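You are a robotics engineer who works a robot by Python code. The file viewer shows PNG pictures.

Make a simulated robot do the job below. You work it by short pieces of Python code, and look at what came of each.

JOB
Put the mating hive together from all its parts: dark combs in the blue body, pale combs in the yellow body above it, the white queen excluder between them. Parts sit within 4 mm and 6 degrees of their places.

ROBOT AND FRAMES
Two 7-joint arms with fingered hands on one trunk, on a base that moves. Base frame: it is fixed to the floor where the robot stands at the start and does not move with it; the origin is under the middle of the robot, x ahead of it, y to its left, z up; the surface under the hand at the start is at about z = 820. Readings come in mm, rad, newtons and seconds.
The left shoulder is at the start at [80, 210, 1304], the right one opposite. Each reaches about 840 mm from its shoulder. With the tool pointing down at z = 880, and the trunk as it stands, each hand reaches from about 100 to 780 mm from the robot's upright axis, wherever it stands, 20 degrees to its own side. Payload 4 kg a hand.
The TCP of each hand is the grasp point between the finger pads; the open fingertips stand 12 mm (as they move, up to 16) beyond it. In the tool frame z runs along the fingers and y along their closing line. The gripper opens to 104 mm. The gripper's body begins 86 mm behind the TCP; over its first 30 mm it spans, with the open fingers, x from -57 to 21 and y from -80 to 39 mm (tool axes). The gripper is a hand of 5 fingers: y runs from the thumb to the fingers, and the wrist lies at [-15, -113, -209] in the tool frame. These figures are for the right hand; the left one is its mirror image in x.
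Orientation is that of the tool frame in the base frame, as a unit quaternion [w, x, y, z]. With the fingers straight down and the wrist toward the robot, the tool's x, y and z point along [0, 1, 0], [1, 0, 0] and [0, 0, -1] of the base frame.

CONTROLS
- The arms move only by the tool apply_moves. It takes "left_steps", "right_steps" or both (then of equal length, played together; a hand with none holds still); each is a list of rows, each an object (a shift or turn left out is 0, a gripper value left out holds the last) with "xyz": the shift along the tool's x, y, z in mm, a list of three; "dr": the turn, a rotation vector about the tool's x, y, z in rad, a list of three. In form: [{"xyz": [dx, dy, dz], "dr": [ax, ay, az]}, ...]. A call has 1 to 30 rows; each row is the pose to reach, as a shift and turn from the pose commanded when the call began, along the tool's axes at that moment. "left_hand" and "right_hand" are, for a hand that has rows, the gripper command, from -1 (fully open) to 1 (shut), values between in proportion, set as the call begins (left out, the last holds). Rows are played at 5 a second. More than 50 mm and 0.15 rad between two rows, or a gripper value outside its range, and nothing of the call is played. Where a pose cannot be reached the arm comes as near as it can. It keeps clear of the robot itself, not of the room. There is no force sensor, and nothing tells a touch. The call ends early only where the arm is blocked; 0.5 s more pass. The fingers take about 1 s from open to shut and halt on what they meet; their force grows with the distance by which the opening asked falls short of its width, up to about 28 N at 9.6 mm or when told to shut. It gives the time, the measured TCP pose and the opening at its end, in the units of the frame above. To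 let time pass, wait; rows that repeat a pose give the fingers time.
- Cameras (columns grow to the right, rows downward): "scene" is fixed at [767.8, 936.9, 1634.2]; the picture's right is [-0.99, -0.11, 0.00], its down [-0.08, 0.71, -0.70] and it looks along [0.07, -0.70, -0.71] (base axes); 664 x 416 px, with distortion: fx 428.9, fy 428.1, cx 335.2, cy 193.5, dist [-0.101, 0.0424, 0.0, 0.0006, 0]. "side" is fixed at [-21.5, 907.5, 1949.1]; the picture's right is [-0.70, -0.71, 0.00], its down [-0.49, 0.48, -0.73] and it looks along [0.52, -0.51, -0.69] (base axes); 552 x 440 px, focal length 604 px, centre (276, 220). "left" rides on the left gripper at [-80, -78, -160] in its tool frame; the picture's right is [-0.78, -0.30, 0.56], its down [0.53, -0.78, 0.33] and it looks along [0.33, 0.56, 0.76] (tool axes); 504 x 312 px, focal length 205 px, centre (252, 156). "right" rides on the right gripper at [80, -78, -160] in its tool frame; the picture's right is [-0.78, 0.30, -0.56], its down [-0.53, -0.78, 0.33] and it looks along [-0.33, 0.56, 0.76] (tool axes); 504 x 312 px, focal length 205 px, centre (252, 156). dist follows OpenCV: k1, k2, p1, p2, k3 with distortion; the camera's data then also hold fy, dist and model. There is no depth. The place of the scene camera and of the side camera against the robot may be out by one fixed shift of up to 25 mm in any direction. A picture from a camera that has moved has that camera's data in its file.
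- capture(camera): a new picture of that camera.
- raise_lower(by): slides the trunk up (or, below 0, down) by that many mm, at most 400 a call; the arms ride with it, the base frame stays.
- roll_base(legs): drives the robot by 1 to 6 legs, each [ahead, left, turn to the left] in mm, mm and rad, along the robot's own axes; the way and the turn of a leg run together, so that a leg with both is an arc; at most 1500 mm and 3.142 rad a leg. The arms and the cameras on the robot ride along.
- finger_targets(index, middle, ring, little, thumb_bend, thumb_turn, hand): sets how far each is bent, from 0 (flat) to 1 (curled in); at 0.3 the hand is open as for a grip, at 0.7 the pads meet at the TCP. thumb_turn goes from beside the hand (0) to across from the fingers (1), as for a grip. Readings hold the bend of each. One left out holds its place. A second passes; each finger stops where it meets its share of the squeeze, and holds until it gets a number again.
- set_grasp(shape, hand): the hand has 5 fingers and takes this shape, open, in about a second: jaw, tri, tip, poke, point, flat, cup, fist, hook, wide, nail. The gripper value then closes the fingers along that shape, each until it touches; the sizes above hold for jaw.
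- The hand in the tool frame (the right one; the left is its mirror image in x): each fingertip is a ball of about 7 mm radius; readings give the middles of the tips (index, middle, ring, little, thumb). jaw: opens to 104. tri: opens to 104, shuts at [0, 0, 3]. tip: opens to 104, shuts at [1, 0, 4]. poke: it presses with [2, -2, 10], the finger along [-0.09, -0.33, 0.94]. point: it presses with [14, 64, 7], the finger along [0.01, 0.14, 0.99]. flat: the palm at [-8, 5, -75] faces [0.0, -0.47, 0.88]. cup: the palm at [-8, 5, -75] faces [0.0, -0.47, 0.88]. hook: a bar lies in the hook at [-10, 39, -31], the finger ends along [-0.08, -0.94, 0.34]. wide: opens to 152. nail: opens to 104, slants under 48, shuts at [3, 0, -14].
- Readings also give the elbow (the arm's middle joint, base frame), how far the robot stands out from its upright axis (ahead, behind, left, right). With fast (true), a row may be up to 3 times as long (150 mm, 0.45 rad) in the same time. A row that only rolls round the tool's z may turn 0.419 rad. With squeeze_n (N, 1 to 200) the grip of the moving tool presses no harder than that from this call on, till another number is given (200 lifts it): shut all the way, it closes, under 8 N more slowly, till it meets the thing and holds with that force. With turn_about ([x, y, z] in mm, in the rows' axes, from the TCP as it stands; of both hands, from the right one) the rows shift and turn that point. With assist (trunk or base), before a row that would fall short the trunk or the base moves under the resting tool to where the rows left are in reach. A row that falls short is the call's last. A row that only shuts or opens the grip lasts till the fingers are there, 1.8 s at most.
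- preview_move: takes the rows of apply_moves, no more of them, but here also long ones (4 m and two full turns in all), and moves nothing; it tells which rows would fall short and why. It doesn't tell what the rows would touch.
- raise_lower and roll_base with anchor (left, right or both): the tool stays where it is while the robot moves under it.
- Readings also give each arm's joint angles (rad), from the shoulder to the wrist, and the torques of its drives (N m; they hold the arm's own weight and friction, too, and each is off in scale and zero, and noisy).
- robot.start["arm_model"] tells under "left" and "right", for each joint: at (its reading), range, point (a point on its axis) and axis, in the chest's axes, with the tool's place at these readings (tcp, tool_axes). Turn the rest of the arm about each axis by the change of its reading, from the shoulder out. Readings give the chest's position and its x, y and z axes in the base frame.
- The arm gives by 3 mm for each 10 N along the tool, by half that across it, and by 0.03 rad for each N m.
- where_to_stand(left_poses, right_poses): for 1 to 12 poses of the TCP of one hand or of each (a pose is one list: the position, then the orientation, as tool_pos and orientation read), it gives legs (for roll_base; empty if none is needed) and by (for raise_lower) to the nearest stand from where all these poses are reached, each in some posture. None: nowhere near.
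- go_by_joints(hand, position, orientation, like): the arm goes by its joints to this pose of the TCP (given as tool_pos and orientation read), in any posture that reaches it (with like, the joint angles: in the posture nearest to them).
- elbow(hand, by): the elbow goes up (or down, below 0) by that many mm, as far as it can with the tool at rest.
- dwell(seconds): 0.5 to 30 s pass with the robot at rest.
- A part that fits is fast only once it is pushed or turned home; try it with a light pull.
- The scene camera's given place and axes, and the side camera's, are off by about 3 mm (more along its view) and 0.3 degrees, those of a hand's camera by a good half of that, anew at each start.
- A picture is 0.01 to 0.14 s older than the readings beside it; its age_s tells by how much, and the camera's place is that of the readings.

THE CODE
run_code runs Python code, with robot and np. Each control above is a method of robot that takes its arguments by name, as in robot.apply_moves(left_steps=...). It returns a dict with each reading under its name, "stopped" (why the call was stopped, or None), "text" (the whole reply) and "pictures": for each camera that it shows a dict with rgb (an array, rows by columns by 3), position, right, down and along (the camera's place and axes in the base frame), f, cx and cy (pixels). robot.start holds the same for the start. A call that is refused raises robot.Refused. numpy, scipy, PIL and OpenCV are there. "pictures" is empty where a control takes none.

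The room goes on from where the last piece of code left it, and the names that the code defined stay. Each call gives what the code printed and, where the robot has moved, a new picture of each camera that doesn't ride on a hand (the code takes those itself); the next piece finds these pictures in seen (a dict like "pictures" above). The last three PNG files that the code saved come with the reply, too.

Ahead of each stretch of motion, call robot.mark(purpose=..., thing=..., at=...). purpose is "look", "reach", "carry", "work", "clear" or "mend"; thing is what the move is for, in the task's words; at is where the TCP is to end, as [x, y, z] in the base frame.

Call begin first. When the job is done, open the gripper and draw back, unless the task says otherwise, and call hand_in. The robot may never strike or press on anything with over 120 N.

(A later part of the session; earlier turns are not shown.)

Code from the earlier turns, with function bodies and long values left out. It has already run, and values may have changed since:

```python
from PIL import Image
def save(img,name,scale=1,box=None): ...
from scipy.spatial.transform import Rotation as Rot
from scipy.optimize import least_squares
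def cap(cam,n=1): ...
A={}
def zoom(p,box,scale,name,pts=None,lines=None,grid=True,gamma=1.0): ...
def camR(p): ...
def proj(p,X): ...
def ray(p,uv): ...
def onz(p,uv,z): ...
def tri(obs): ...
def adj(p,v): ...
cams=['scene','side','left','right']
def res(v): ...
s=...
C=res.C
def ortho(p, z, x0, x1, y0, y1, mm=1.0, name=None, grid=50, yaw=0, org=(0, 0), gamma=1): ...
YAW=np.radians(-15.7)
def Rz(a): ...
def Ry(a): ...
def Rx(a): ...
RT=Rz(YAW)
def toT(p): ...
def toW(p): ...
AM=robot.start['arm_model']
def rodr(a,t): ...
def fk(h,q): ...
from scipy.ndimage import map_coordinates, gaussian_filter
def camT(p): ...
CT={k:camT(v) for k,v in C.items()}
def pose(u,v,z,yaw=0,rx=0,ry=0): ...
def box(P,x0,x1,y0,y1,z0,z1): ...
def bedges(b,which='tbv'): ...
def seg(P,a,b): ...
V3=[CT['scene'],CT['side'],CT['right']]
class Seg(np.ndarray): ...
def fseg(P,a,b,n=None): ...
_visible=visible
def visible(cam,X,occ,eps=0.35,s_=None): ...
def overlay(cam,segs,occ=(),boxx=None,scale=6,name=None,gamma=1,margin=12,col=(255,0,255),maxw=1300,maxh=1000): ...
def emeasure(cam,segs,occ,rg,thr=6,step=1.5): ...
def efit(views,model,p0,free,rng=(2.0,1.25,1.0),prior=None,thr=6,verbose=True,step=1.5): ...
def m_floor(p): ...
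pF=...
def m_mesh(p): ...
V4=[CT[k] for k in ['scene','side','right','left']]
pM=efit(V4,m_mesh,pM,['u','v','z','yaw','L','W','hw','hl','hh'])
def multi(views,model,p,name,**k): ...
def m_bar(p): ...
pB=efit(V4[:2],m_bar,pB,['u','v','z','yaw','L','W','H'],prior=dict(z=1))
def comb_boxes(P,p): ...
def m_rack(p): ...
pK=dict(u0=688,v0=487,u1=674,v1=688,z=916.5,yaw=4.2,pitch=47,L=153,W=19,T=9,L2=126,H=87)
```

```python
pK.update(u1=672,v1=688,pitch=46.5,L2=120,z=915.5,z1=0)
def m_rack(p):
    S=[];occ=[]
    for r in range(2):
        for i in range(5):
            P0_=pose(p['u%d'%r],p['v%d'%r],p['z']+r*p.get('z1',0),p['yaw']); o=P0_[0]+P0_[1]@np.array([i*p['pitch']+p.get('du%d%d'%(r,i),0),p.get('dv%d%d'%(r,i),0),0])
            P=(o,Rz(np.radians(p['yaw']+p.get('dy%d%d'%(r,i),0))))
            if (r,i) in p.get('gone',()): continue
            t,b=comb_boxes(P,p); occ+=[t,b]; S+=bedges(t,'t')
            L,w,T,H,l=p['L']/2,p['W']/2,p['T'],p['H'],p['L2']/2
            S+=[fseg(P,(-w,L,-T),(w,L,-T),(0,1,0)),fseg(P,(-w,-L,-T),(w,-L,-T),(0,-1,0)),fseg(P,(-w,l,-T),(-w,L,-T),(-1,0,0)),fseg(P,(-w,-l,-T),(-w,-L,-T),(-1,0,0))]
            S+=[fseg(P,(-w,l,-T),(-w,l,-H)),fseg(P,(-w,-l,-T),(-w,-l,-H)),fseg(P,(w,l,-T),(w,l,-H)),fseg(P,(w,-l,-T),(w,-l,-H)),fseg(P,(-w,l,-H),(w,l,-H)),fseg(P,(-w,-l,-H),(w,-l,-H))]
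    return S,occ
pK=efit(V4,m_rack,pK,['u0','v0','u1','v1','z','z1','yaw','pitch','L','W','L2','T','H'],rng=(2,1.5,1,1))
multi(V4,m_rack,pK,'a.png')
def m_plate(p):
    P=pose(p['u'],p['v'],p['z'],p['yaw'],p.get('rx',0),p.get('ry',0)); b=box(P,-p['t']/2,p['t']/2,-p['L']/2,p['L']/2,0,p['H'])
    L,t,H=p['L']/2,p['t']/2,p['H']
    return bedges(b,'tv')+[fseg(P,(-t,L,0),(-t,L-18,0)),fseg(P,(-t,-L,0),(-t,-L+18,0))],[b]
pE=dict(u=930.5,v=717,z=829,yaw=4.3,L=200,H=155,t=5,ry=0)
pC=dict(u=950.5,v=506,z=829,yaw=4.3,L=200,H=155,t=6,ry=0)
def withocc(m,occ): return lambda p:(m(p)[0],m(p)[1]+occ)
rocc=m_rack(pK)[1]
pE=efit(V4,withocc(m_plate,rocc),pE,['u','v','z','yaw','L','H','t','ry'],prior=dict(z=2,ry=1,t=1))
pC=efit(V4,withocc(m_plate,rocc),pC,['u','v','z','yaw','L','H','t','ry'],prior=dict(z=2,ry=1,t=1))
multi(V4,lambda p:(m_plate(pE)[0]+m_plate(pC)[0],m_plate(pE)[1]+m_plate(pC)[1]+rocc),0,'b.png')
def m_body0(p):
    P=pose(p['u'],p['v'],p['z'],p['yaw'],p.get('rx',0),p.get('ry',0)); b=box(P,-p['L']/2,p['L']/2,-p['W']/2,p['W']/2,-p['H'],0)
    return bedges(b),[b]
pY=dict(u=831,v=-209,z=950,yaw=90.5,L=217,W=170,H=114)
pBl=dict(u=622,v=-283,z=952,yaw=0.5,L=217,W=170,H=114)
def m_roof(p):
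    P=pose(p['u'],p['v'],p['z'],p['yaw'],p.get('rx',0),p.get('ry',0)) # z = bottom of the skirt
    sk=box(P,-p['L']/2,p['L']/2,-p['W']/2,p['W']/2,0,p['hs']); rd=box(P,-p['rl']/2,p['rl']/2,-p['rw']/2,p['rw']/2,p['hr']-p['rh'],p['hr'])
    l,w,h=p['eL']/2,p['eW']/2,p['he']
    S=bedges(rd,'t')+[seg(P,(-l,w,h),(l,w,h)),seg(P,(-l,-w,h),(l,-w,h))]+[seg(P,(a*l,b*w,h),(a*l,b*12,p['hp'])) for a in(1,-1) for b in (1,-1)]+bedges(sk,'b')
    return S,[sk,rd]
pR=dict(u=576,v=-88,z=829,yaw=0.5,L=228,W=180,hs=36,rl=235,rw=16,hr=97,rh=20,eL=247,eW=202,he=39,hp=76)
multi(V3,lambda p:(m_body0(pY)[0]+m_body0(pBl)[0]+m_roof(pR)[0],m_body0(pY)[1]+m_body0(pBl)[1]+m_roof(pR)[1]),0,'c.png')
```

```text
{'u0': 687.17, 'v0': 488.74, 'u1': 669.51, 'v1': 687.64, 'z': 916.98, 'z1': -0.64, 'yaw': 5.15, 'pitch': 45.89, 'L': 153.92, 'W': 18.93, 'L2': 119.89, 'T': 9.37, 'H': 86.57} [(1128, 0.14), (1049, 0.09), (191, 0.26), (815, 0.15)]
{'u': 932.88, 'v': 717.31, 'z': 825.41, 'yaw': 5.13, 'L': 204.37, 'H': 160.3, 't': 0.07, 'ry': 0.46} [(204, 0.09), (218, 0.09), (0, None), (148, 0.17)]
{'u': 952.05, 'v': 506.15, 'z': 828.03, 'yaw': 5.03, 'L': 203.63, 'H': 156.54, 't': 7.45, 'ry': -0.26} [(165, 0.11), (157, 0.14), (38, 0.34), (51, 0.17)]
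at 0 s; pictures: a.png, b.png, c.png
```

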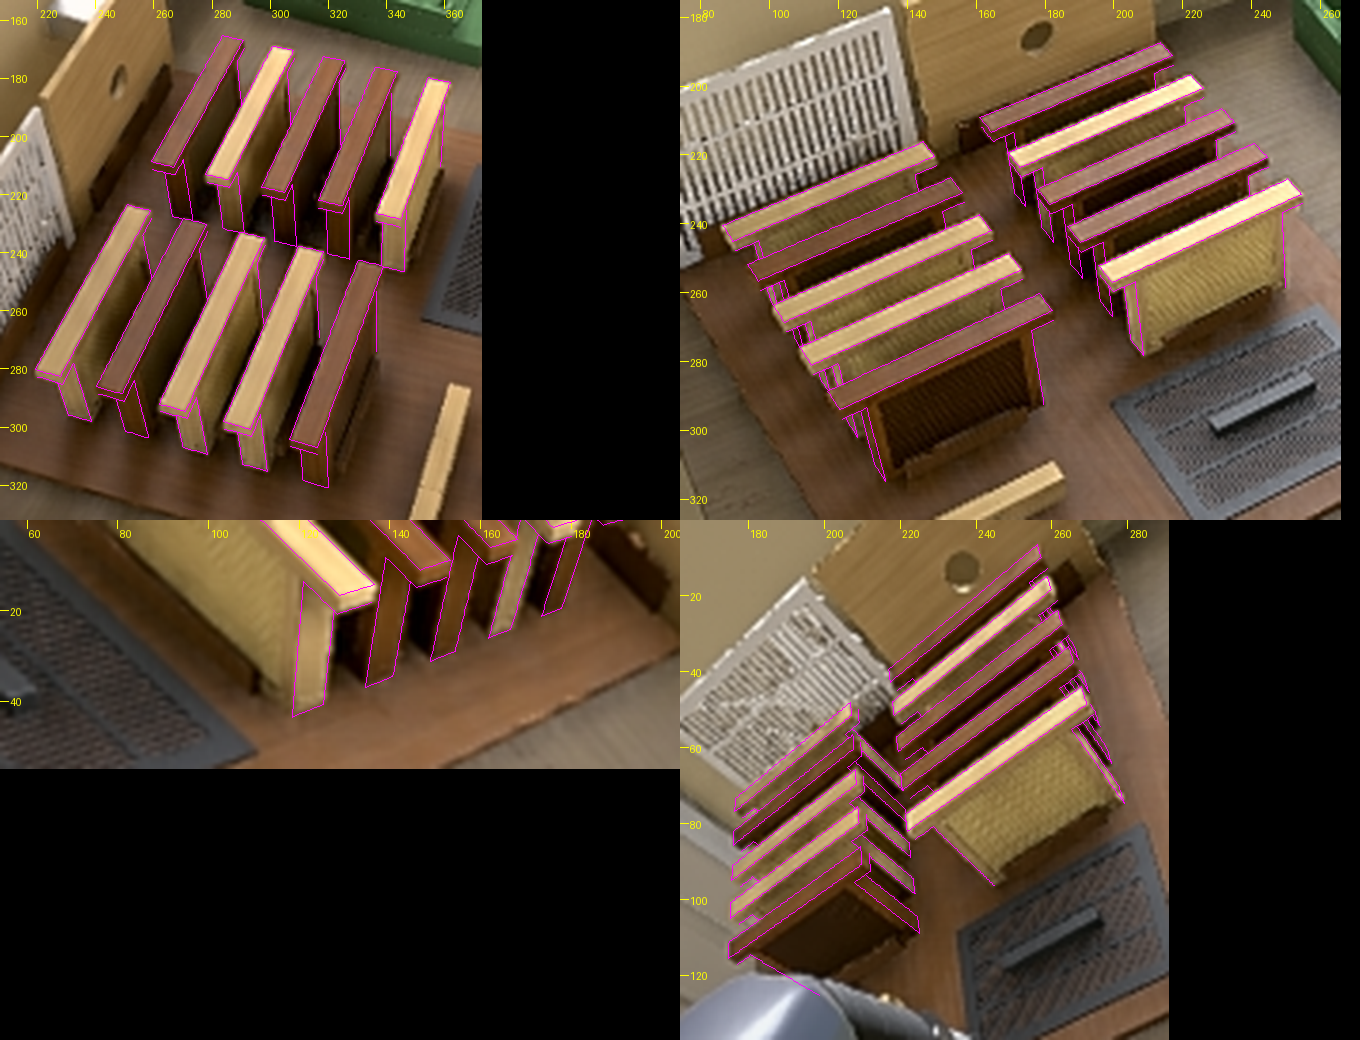

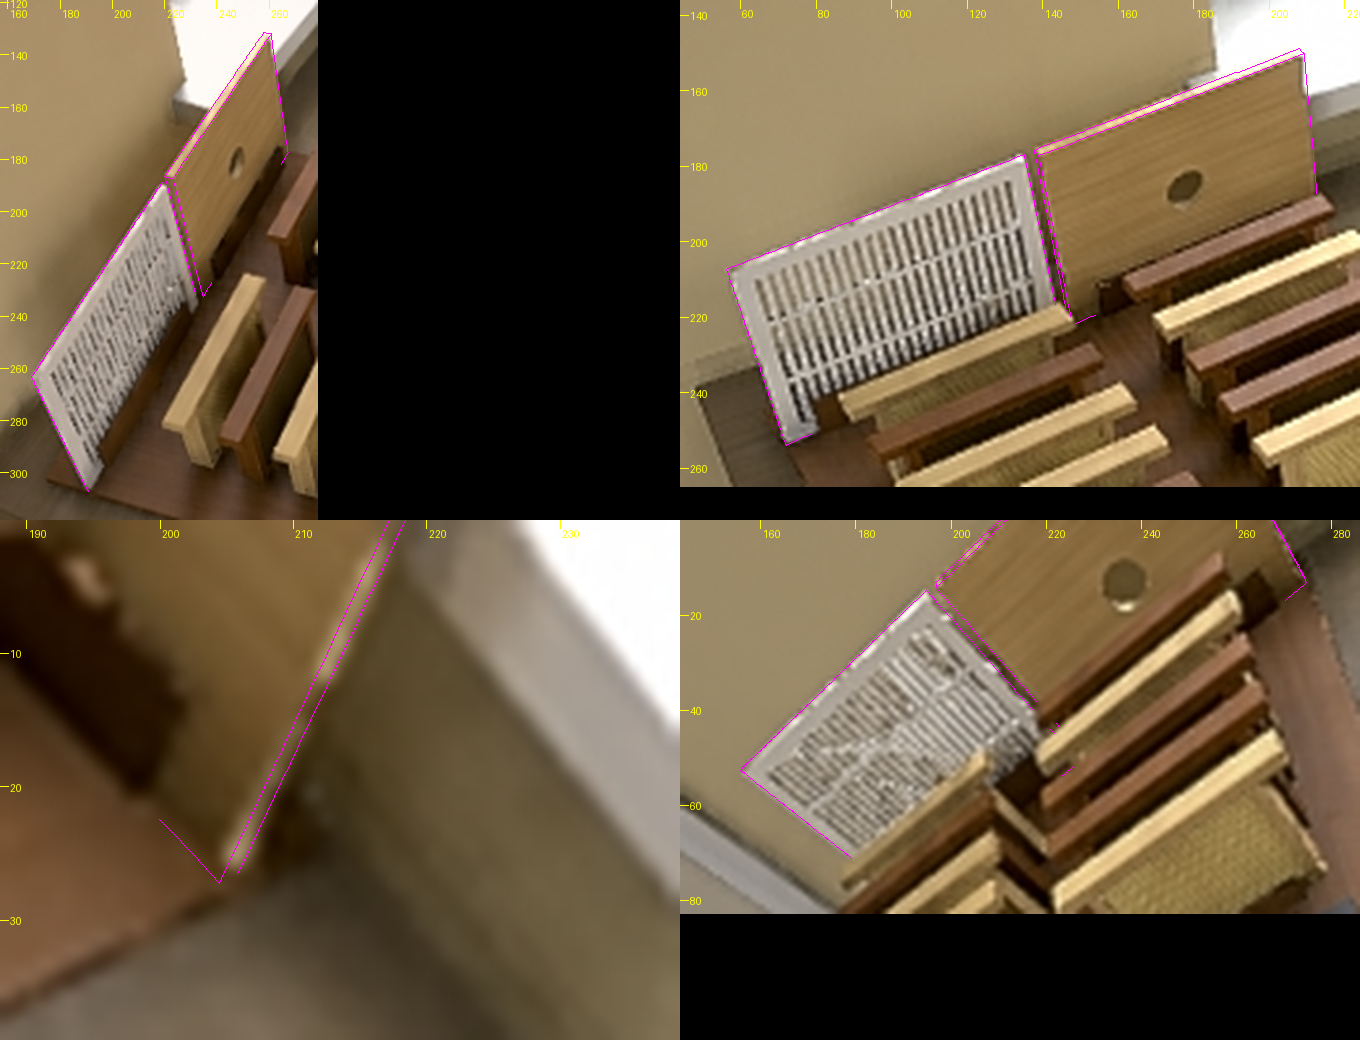

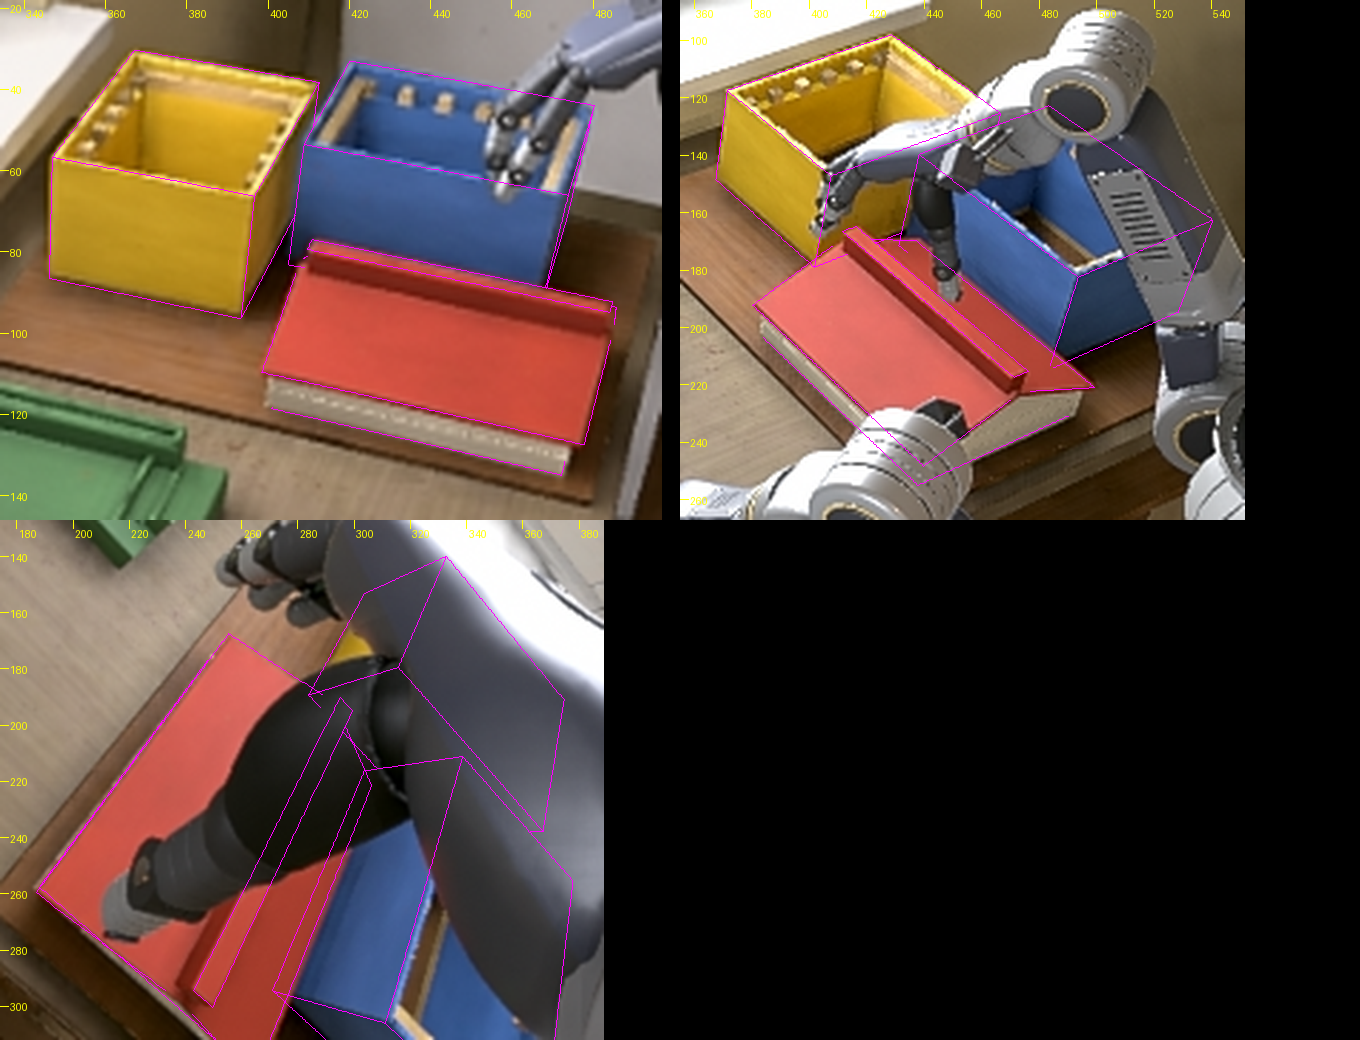

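```python
R0=np.array([[0,1,0],[1,0,0],[0,0,-1]],float).T
def TR(yaw=0,tilt=0,pitch=0):
    # yaw about the vertical; tilt about the closing line (tool y); pitch about tool x (+ = fingers point forward)
    return Rz(np.radians(yaw))@R0@Rx(np.radians(-pitch))@Ry(np.radians(tilt))
def ik(h,p,R,q0,it=100,bias=None):
    q=np.array(q0,float); lim=np.array(AM[h]['range'])
    for k in range(it):
        pp,RR,pts,axs=fk(h,q)
        e=np.r_[(p-pp)/200,Rot.from_matrix(R@RR.T).as_rotvec()]
        J=np.r_[np.cross(axs,pp-pts).T/200,axs.T]
        Ji=J.T@np.linalg.inv(J@J.T+1e-3*np.eye(6))
        g=-0.05*((q-lim.mean(1))/(lim[:,1]-lim[:,0])*2)**5*4
        dq=Ji@e+(np.eye(7)-Ji@J)@g
        dq*=min(1,0.3/np.abs(dq).max()); q=np.clip(q+dq,lim[:,0],lim[:,1])
        if np.abs(dq).max()<2e-4: break
    pp,RR,pts,axs=fk(h,q)
    return q,np.linalg.norm(p-pp),np.linalg.norm(Rot.from_matrix(R@RR.T).as_rotvec()),pts
def chest(st): return np.array([st[0],st[1],st[3]],float)+Rz(np.radians(st[2]))@[3,0,0],Rz(np.radians(st[2]))
def test(h,st,poses,q0=None):
    c,Rc=chest(st); q=np.array(AM[h]['at']) if q0 is None else q0
    for n,(p,R) in poses.items():
        q,e,er,pts=ik(h,Rc.T@(np.array(p,float)-c),Rc.T@R,q)
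        print('%-10s'%n,'err %.1f %.3f'%(e,er),'d %.0f'%np.linalg.norm(pts[5]-pts[1]),'q',np.round(q,2).tolist(),'elbow',Rc@pts[3]+c,'wrist',Rc@pts[5]+c)
print(TR(0,0,20),TR(-90,20))
PS={'meshpick':((583,495,842),TR(3.7)),'meshplace':((838,203,865),TR(-90)),'barpick':((586,710,843),TR(5.3)),'barplace':((738,203,865),TR(0)),
'c_nearR':((687,489,915),TR(5)),'c_farL':((853,704,915),TR(5)),'slotfar':((903,203,990),TR(0)),'slotnear':((767,203,990),TR(0)),'slotfarY':((903,203,1200),TR(0)),'excl':((931,717,965),TR(5)),'crown':((951,506,965),TR(5))}
for st in [(140,330,-35,1250),(140,370,-50,1230)]:
    print(st); test('left',st,PS)
```

```text
[[ 0.   0.9  0.3]
 [ 1.   0.   0. ]
 [ 0.   0.3 -0.9]] [[ 0.9  0.   0.3]
 [ 0.  -1.   0. ]
 [ 0.3  0.  -0.9]]
(140, 330, -35, 1250)
meshpick   err 0.0 0.000 d 250 q [0.75, -0.43, 0.12, 2.15, 0.17, -1.09, -0.2] elbow [183.7 432.8 986.3] wrist [ 468.8  502.6 1051.3]
meshplace  err 0.0 0.000 d 573 q [0.43, 1.03, -0.32, 0.48, 0.9, -1.31, -1.36] elbow [ 569.8  417.4 1079. ] wrist [ 853.   316.5 1074.2]
barpick    err 0.0 0.000 d 357 q [0.97, 0.16, 0.78, 1.74, 0.44, -1.51, -1.01] elbow [361.4 453.3 951.9] wrist [ 471.6  714.4 1052.2]
barplace   err 0.0 0.000 d 420 q [0.01, 0.41, -0.1, 1.46, -0.37, -1.36, 0.68] elbow [410.7 400.3 967.3] wrist [ 624.6  218.  1074.3]
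c_nearR    err 0.0 0.000 d 280 q [0.52, 0.08, 0.26, 2.04, 0.03, -1.48, -0.08] elbow [331.8 449.4 949.8] wrist [ 572.7  494.  1124.2]
c_farL     err 0.0 0.000 d 501 q [0.89, 0.85, 0.55, 1.04, -0.02, -1.28, -0.69] elbow [ 535.2  504.2 1040.4] wrist [ 738.7  709.  1124.2]
slotfar    err 0.0 0.000 d 524 q [-0.07, 1.07, 0.49, 0.9, -0.62, -1.26, 0.28] elbow [ 518.1  288.3 1090.8] wrist [ 789.6  218.  1199.3]
slotnear   err 0.0 0.000 d 408 q [-0.68, 1.0, 1.1, 1.52, -0.96, -1.29, 0.03] elbow [ 376.8  211.7 1081.8] wrist [ 653.6  218.  1199.3]
slotfarY   err 0.0 0.000 d 545 q [-0.16, 1.64, 0.9, 0.74, -1.17, -1.42, 0.12] elbow [ 529.5  234.5 1259.2] wrist [ 789.6  218.  1409.2]
excl       err 0.0 0.000 d 564 q [0.85, 1.29, 1.08, 0.58, -0.59, -1.09, -0.76] elbow [ 607.5  506.6 1159.1] wrist [ 816.7  722.  1174.2]
crown      err 0.0 0.000 d 520 q [0.32, 1.17, 1.05, 0.92, -0.68, -1.1, -0.44] elbow [ 581.5  360.1 1124.4] wrist [ 836.7  511.  1174.3]
(140, 370, -50, 1230)
meshpick   err 0.0 0.000 d 222 q [0.84, -0.54, 0.33, 2.25, 0.27, -1.1, -0.17] elbow [182.5 442.6 981.9] wrist [ 468.8  502.6 1051.3]
meshplace  err 0.0 0.000 d 540 q [0.74, 0.9, -0.3, 0.78, 0.85, -1.44, -1.25] elbow [ 574.3  420.  1029.5] wrist [ 853.   316.5 1074.2]
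barpick    err 0.0 0.000 d 346 q [1.14, 0.24, 1.02, 1.78, 0.39, -1.66, -1.13] elbow [415.7 442.5 936.6] wrist [ 471.6  714.4 1052.2]
barplace   err 0.0 0.000 d 387 q [0.1, 0.35, 0.1, 1.61, -0.42, -1.43, 0.61] elbow [410.9 382.9 941.8] wrist [ 624.6  218.  1074.3]
c_nearR    err 0.0 0.000 d 250 q [0.59, 0.07, 0.53, 2.15, 0.07, -1.57, -0.15] elbow [351.7 432.3 929.9] wrist [ 572.7  494.  1124.2]
c_farL     err 0.0 0.000 d 481 q [1.0, 0.96, 0.96, 1.15, -0.25, -1.37, -0.91] elbow [ 591.7  457.5 1049.9] wrist [ 738.7  709.  1124.2]
slotfar    err 0.0 0.000 d 493 q [-0.05, 1.17, 0.98, 1.08, -0.95, -1.21, 0.05] elbow [ 504.1  216.3 1104.8] wrist [ 789.6  218.  1199.3]
slotnear   err 0.0 0.000 d 378 q [-0.56, 1.18, 1.32, 1.65, -1.12, -1.2, -0.12] elbow [ 370.1  166.8 1113. ] wrist [ 653.6  218.  1199.3]
slotfarY   err 0.0 0.000 d 524 q [0.01, 1.68, 0.97, 0.89, -1.27, -1.46, 0.02] elbow [ 533.6  204.5 1252. ] wrist [ 789.6  218.  1409.2]
excl       err 0.0 0.000 d 545 q [1.07, 1.32, 1.19, 0.74, -0.65, -1.18, -0.87] elbow [ 638.6  481.1 1148.7] wrist [ 816.7  722.  1174.2]
crown      err 0.0 0.000 d 493 q [0.51, 1.21, 1.17, 1.09, -0.73, -1.17, -0.57] elbow [ 605.3  327.7 1117.1] wrist [ 836.7  511.  1174.2]
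at 0 s; pictures: none, as the robot has not moved
```

```python
ortho(CT['left'],0,-700,900,-400,1700,2,'a.png',100,gamma=0.6)
ortho(CT['side'],370,0,900,-400,1100,1.5,'b.png',100,gamma=0.6)
```

```text
at 0 s; pictures: a.png, b.png
```

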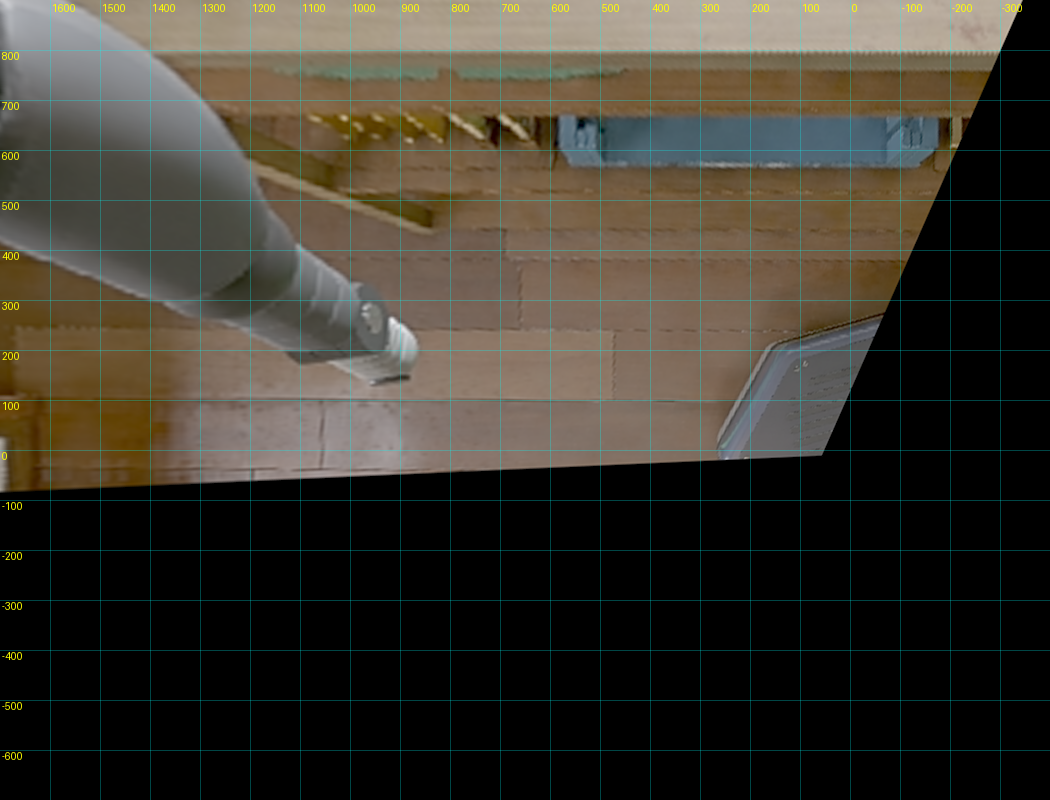

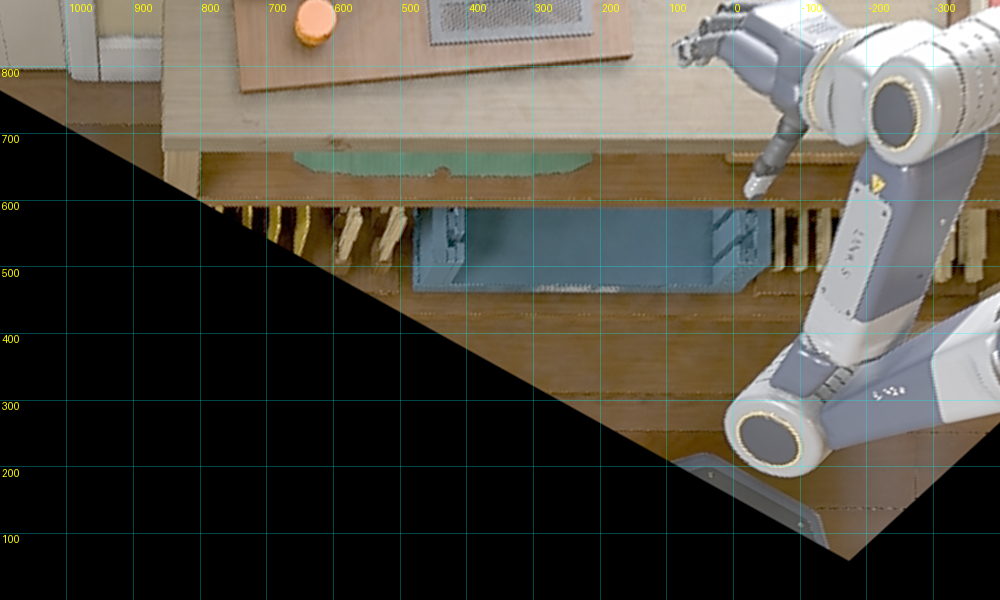

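```python
from scipy.spatial.transform import Slerp
S=dict(robot.start); LOG=[]
def q2R(q): return Rot.from_quat([q[1],q[2],q[3],q[0]]).as_matrix()
def R2q(R): q=Rot.from_matrix(R).as_quat(); return [float(q[3]),float(q[0]),float(q[1]),float(q[2])]
def tool(h,s=None):
    s=s or S; return toT(s[h+'_tool_pos']), RT.T@q2R(s[h+'_orientation'])
def eul(R):
    M=R@R0.T; a=Rot.from_matrix(M).as_euler('ZYX',degrees=True); return np.round(a,2).tolist()
def stand():
    x,y,a=S['robot x, y, heading']; p=toT([x,y,0]); return (p[0],p[1],np.degrees(a-YAW),S['chest position'][2])
def upd(r,hs=('left',),quiet=False):
    global S
    S=dict(S); S.update({k:v for k,v in r.items() if k!='pictures'}); LOG.append(S)
    if r.get('stopped'): print('STOPPED:',r['stopped'])
    if not quiet:
        for h in hs:
            p,R=tool(h); print('t=%.1f'%S['time_s'],h,p,'ypr',eul(R),'w',S[h+'_width'],'elbow',toT(S[h+'_elbow']),'chest z',S['chest position'][2])
    return r
def mark(purpose,thing,at): robot.mark(purpose=purpose,thing=thing,at=[float(x) for x in toW(at)])
def roll(u,v,hd,**k):
    u0,v0,h0,_=stand(); th=np.radians(hd-h0); d=Rz(-np.radians(h0)-th/2)@np.array([u-u0,v-v0,0])
    if abs(th)>1e-4: d*=(th/2)/np.sin(th/2)
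    r=robot.roll_base(legs=[[float(d[0]),float(d[1]),float(th)]],**k); upd(r,('left','right')); print('stand',np.array(stand())); return r
def g_of(w): return float(np.clip(1-w/52.,-1,1))
def plan(start,wps,acc=14.):
    # wps: (p,R,speed mm/row on the way to it,blend radius at it)
    K=[start[0]]+[np.array(w[0],float) for w in wps]; RR=[start[1]]+[w[1] for w in wps]
    sp=[w[2] if len(w)>2 else 42 for w in wps]; bl=[0]+[w[3] if len(w)>3 else 30 for w in wps]
    n=len(wps); Ls=[max(np.linalg.norm(K[i+1]-K[i]),330*np.linalg.norm(Rot.from_matrix(RR[i].T@RR[i+1]).as_rotvec()),1e-3) for i in range(n)]
    def at(i,f): return K[i]+f*(K[i+1]-K[i]), RR[i]@Rot.from_rotvec(f*Rot.from_matrix(RR[i].T@RR[i+1]).as_rotvec()).as_matrix()
    def mix(a,b,f): return a[0]+f*(b[0]-a[0]), a[1]@Rot.from_rotvec(f*Rot.from_matrix(a[1].T@b[1]).as_rotvec()).as_matrix()
    b=[0]+[min(bl[i],Ls[i-1]*(.95 if i==1 else .5),Ls[i]*(.95 if i==n-1 else .5)) for i in range(1,n)]+[0]
    D=[];V=[]
    for i in range(n):
        f0,f1=b[i]/Ls[i],1-b[i+1]/Ls[i]
        for f in np.linspace(f0,f1,max(2,int((f1-f0)*Ls[i]/1.5))): D.append(at(i,f)); V.append(sp[i])
        if i<n-1 and b[i+1]>0:
            a_,c_,m_=at(i,f1),at(i+1,b[i+1]/Ls[i+1]),(K[i+1],RR[i+1])
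            for f in np.linspace(0,1,max(3,int(b[i+1]))): D.append(mix(mix(a_,m_,f),mix(m_,c_,f),f)); V.append(sp[i]+(sp[i+1]-sp[i])*f)
    ds=np.array([max(np.linalg.norm(D[i+1][0]-D[i][0]),330*np.arccos(np.clip((np.trace(D[i][1].T@D[i+1][1])-1)/2,-1,1)),1e-6) for i in range(len(D)-1)])
    V=np.array(V,float); V[0]=min(V[0],3); V[-1]=min(V[-1],2)
    for i in range(len(ds)): V[i+1]=min(V[i+1],np.sqrt(V[i]**2+2*acc*ds[i]))
    for i in range(len(ds)-1,-1,-1): V[i]=min(V[i],np.sqrt(V[i+1]**2+2*acc*ds[i]))
    t=np.r_[0,np.cumsum(ds/(.5*(V[1:]+V[:-1])))]; N=max(1,int(np.ceil(t[-1]))); out=[]
    for tk in np.arange(1,N+1)*t[-1]/N:
        i=min(np.searchsorted(t,tk)-1,len(ds)-1); out.append(mix(D[i],D[i+1],min(1,(tk-t[i])/(t[i+1]-t[i]))))
    return out
def rows(start,poses): return [dict(xyz=[float(x) for x in start[1].T@(p-start[0])],dr=[float(x) for x in Rot.from_matrix(start[1].T@R).as_rotvec()]) for p,R in poses]
def go(h,wps,w=None,g=None,prev=False,hold=0,**k):
    st=tool(h); P=plan(st,wps); P=P+[P[-1]]*hold
    if prev:
        r=robot.preview_move(**{h+'_steps':rows(st,P[::max(1,(len(P)+28)//29)]+[P[-1]])}); print(len(P),'rows;',r['text']); return P
    if w is not None: g=g_of(w)
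    while P:
        n=len(P) if len(P)<=30 else (len(P)+1)//2 if len(P)<=60 else 30
        a={h+'_steps':rows(st,P[:n])}
        if g is not None: a[h+'_hand']=g
        r=robot.apply_moves(**a,**k); upd(r,(h,)); 
        if r.get('stopped'): break
        P=P[n:]; st=tool(h)
    return r
def grip(h,w=None,g=None,**k):
    if w is not None: g=g_of(w)
    r=robot.apply_moves(**{h+'_steps':[dict(xyz=[0,0,0])],h+'_hand':g},**k); upd(r,(h,)); print(S[h+'_fingertips']); return r
# camera corrections
CC={'scene':s.x[3:9].copy(),'side':s.x[9:15].copy()} if False else {}
def relcorr(raw,cor):
    Ra,Rb=camR(raw),camR(cor); return np.r_[Ra@(cor['position']-raw['position']),Rot.from_matrix(Ra@Rb.T).as_rotvec()]
def appcorr(raw,v):
    q=dict(raw); Ra=camR(raw); q['position']=raw['position']+Ra.T@v[:3]; M=Rot.from_rotvec(v[3:]).as_matrix().T@Ra
    q['right'],q['down'],q['along']=M; return q
for c in cams: CC[c]=relcorr(A[c],C[c]); print(c,CC[c]*[1,1,1,1e3,1e3,1e3],np.abs(appcorr(A[c],CC[c])['along']-C[c]['along']).max())
SHOTS=[]
def shot(c,n=None,tag=''):
    raw=camT(cap(c,n or {'left':8,'right':3}.get(c,2))); q=appcorr(raw,CC[c]); q['raw']=raw; q['cam']=c; q['S']=S; q['tag']=tag; SHOTS.append(q); return q
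for c in cams: CT[c]['raw']=camT(A[c]); CT[c]['cam']=c; CT[c]['S']=S
mark('reach','mesh floor',(583,495,842))
r=roll(145,350,-42)
print(r['text'])
```

```text
scene [  4.5  13.6 -18.2  -5.4   4.8  -0.2] 1.1102230246251565e-16
side [ -8.5   3.4 -11.1   3.5  -0.4   0.1] 1.1102230246251565e-16
left [-0.7  0.4 -1.5  1.3  1.3 -2.6] 1.6653345369377348e-16
right [-0.3 -0.   1.8 -0.9  1.   2.1] 1.6653345369377348e-16
t=3.1 left [ 620.4  315.  1076.7] ypr [-42.36, 0.11, 0.03] w 103.6 elbow [ 427.   455.  1013.1] chest z 1303.5
t=3.1 right [ 462.5  -28.3 1100.6] ypr [-42.36, 0.11, 0.03] w 103.8 elbow [ 215.    77.8 1051.2] chest z 1303.5
stand [ 146.2  349.1  -42.2 1303.5]
time_s: 3.1
left_tool_pos: [682.5, 135.4, 1076.7]
left_orientation: [-0.001, 0.961, 0.275, 0.0]
left_width: 103.6
left_shape: jaw
left_bend: [0.3, 0.3, 0.3, 0.3, 0.3, 0.97]
left_fingertips: [[-5.9, 57.0, 3.2], [10.3, 58.6, 3.6], [27.8, 59.8, 0.2], [42.5, 57.1, -19.3], [0.1, -59.2, 1.7]]
left_joint angles: [0.723, 0.339, -0.23, 2.311, 0.4, -2.011, -0.194]
left_joint torques: [0.54, 5.77, 1.36, 3.46, 0.12, 0.96, -0.02]
left_elbow: [534.2, 322.5, 1013.1]
right_tool_pos: [437.6, -152.4, 1100.6]
right_orientation: [-0.001, 0.961, 0.275, 0.0]
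right_width: 103.8
right_shape: jaw
right_bend: [0.3, 0.3, 0.3, 0.3, 0.3, 0.97]
right_fingertips: [[5.3, 57.6, 3.3], [-11.7, 58.9, 3.6], [-29.0, 58.7, -0.5], [-43.5, 56.9, -19.6], [-0.4, -58.7, 2.1]]
right_joint angles: [-0.351, 0.653, -0.082, 1.881, -0.22, -1.927, 0.29]
right_joint torques: [-1.23, 9.43, -0.4, 4.47, -0.38, 0.9, 0.01]
right_elbow: [228.0, 16.7, 1051.2]
trunk travel left (down, up): [-679.0, 161.0]
robot x, y, heading: [235.2, 296.5, -1.01]
stands out: [565.0, 270.0, 357.0, 294.0]
chest position: [234.9, 295.0, 1303.5]
chest axes: [[0.5295, -0.8483, -0.0018], [0.8483, 0.5295, 0.0007], [0.0004, -0.0019, 1.0]]
at 3 s; pictures: scene, side
```

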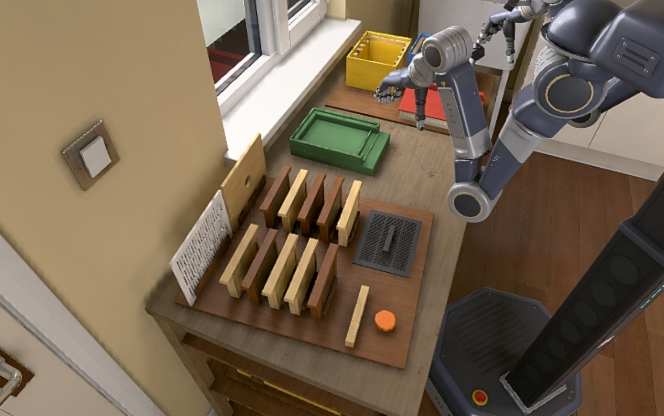

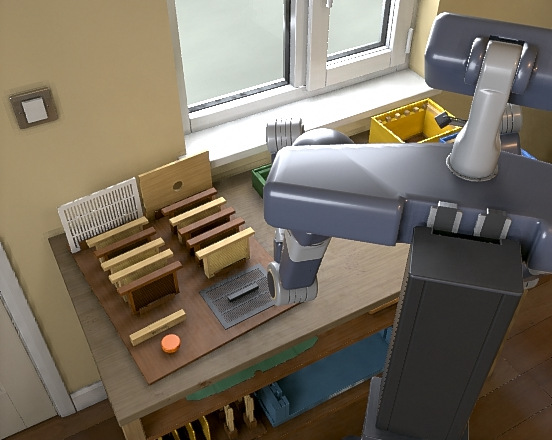

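```python
L1=shot('left'); R1=shot('right'); Sc1=shot('scene'); Sd1=shot('side')
def world():
    Ms=[m_floor(pF),m_mesh(pM),m_bar(pB),m_rack(pK),m_plate(pE),m_plate(pC),m_body0(pY),m_body0(pBl),m_roof(pR)]
    return sum([m[0] for m in Ms],[]),sum([m[1] for m in Ms],[])
overlay(L1,*world(),boxx=(0,0,504,312),scale=2.8,name='a.png')
overlay(R1,*world(),boxx=(0,0,504,312),scale=2.8,name='b.png')
zoom(R1,(0,0,504,312),2.8,'c.png')
```

```text
at 3 s; pictures: a.png, b.png, c.png
```

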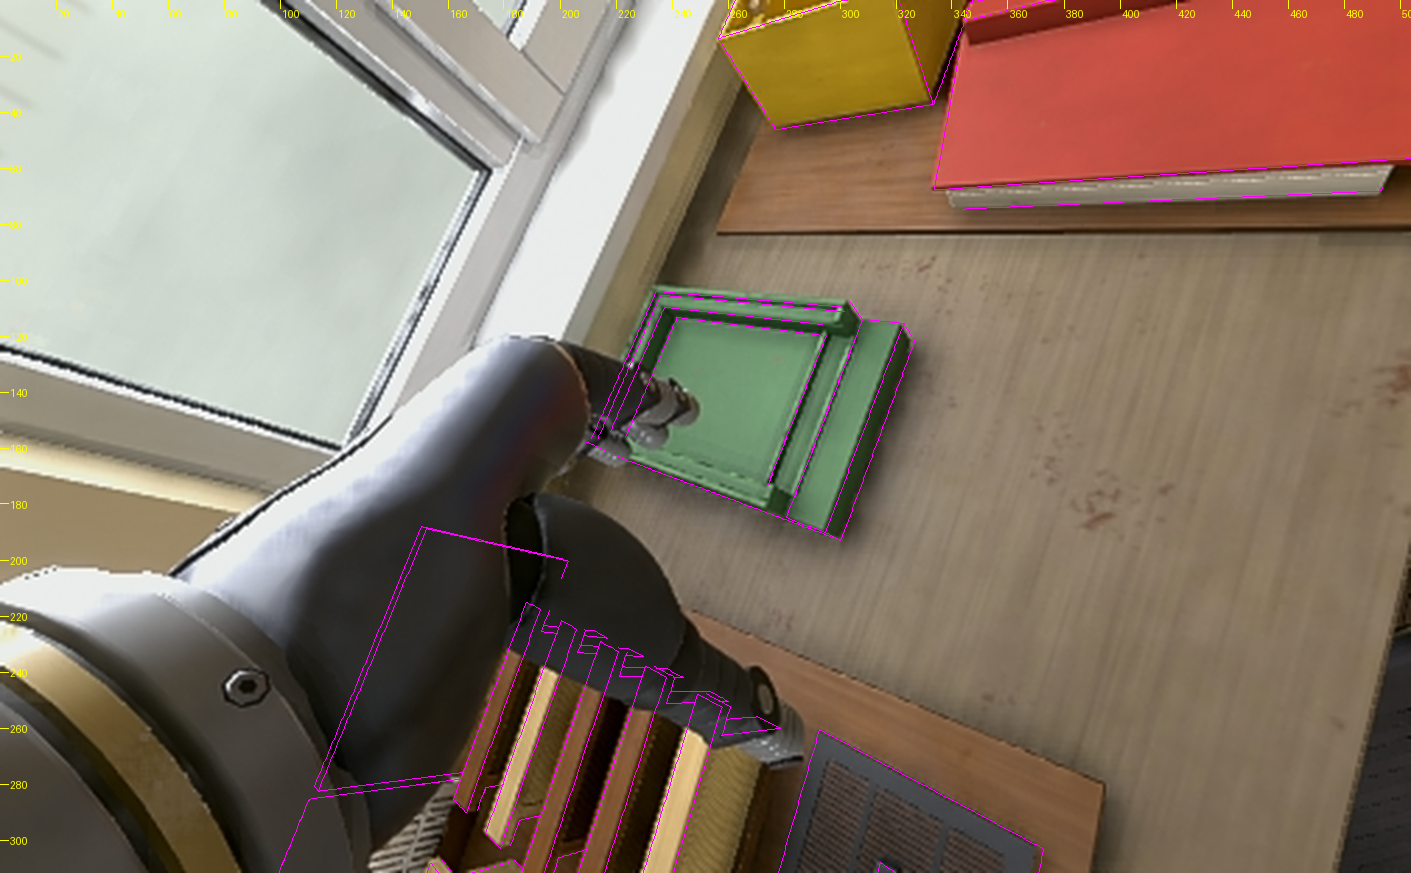

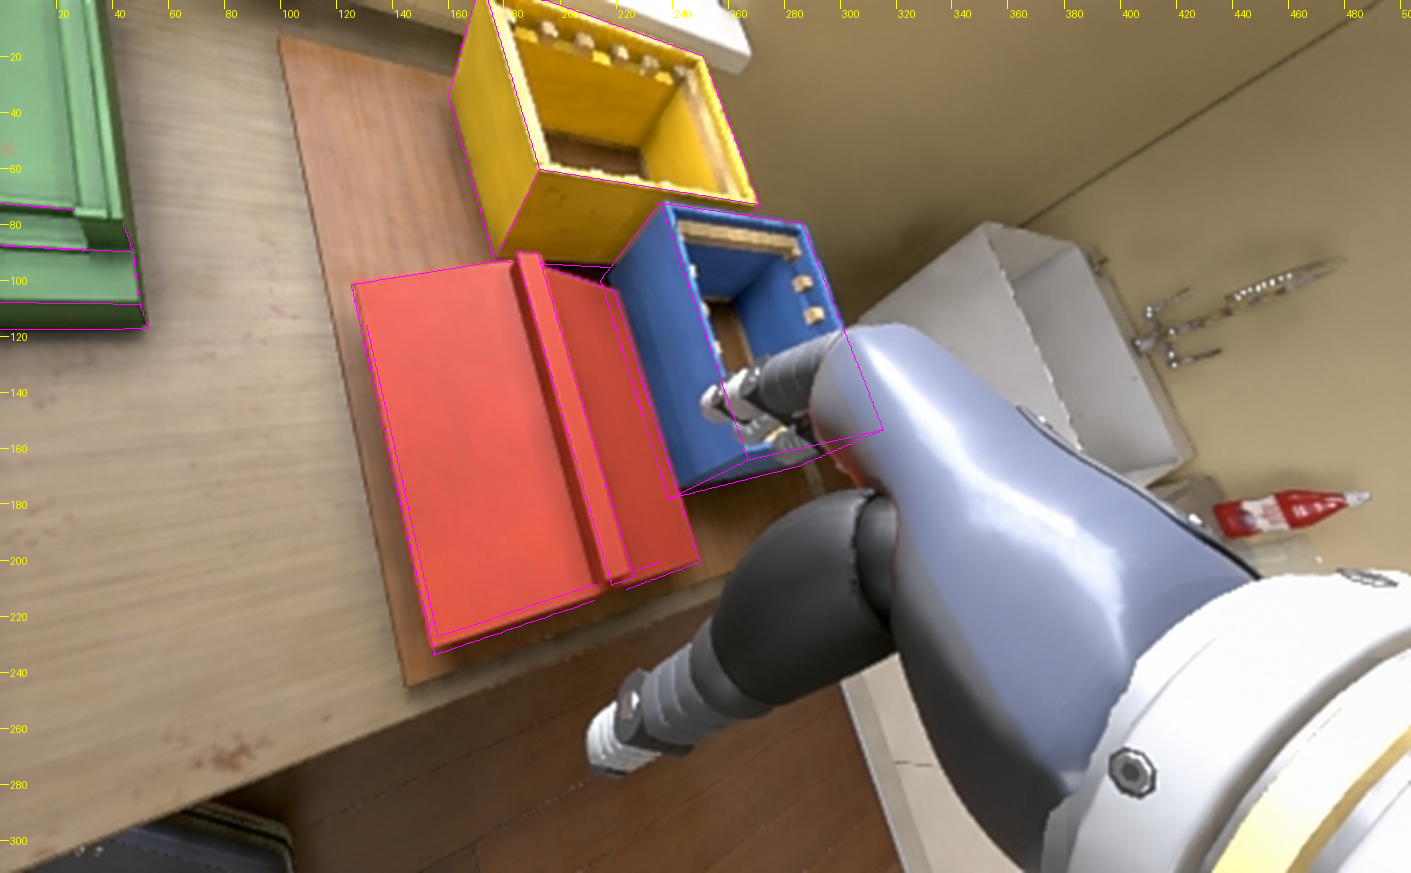

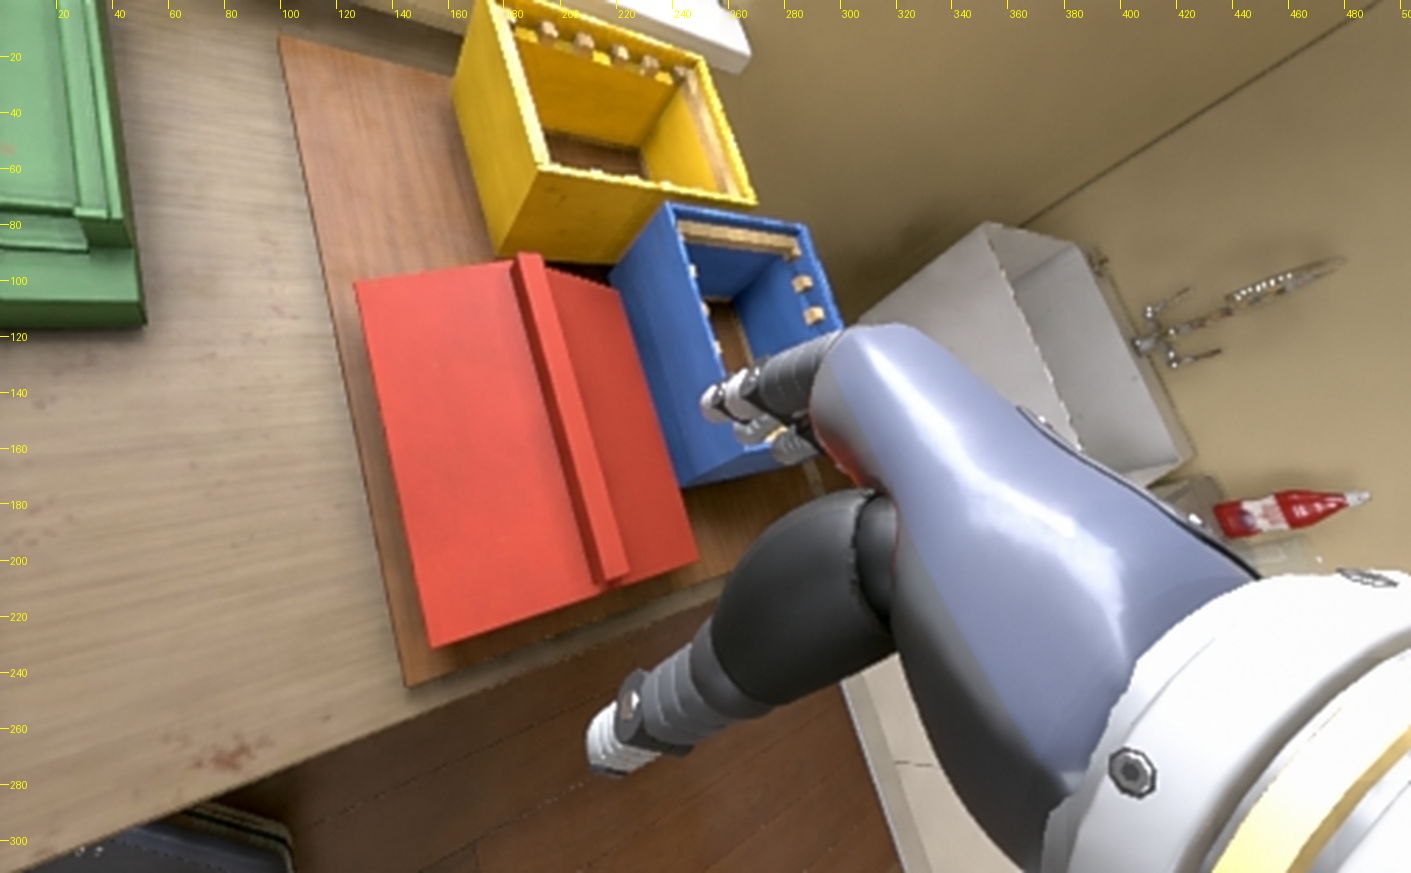

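```python
R1=shot('right',8)
zoom(R1,(155,0,280,100),11,'a.png')
zoom(R1,(210,62,320,180),9,'b.png')
zoom(R1,(0,0,80,125),8,'c.png')
```

```text
at 3 s; pictures: a.png, b.png, c.png
```

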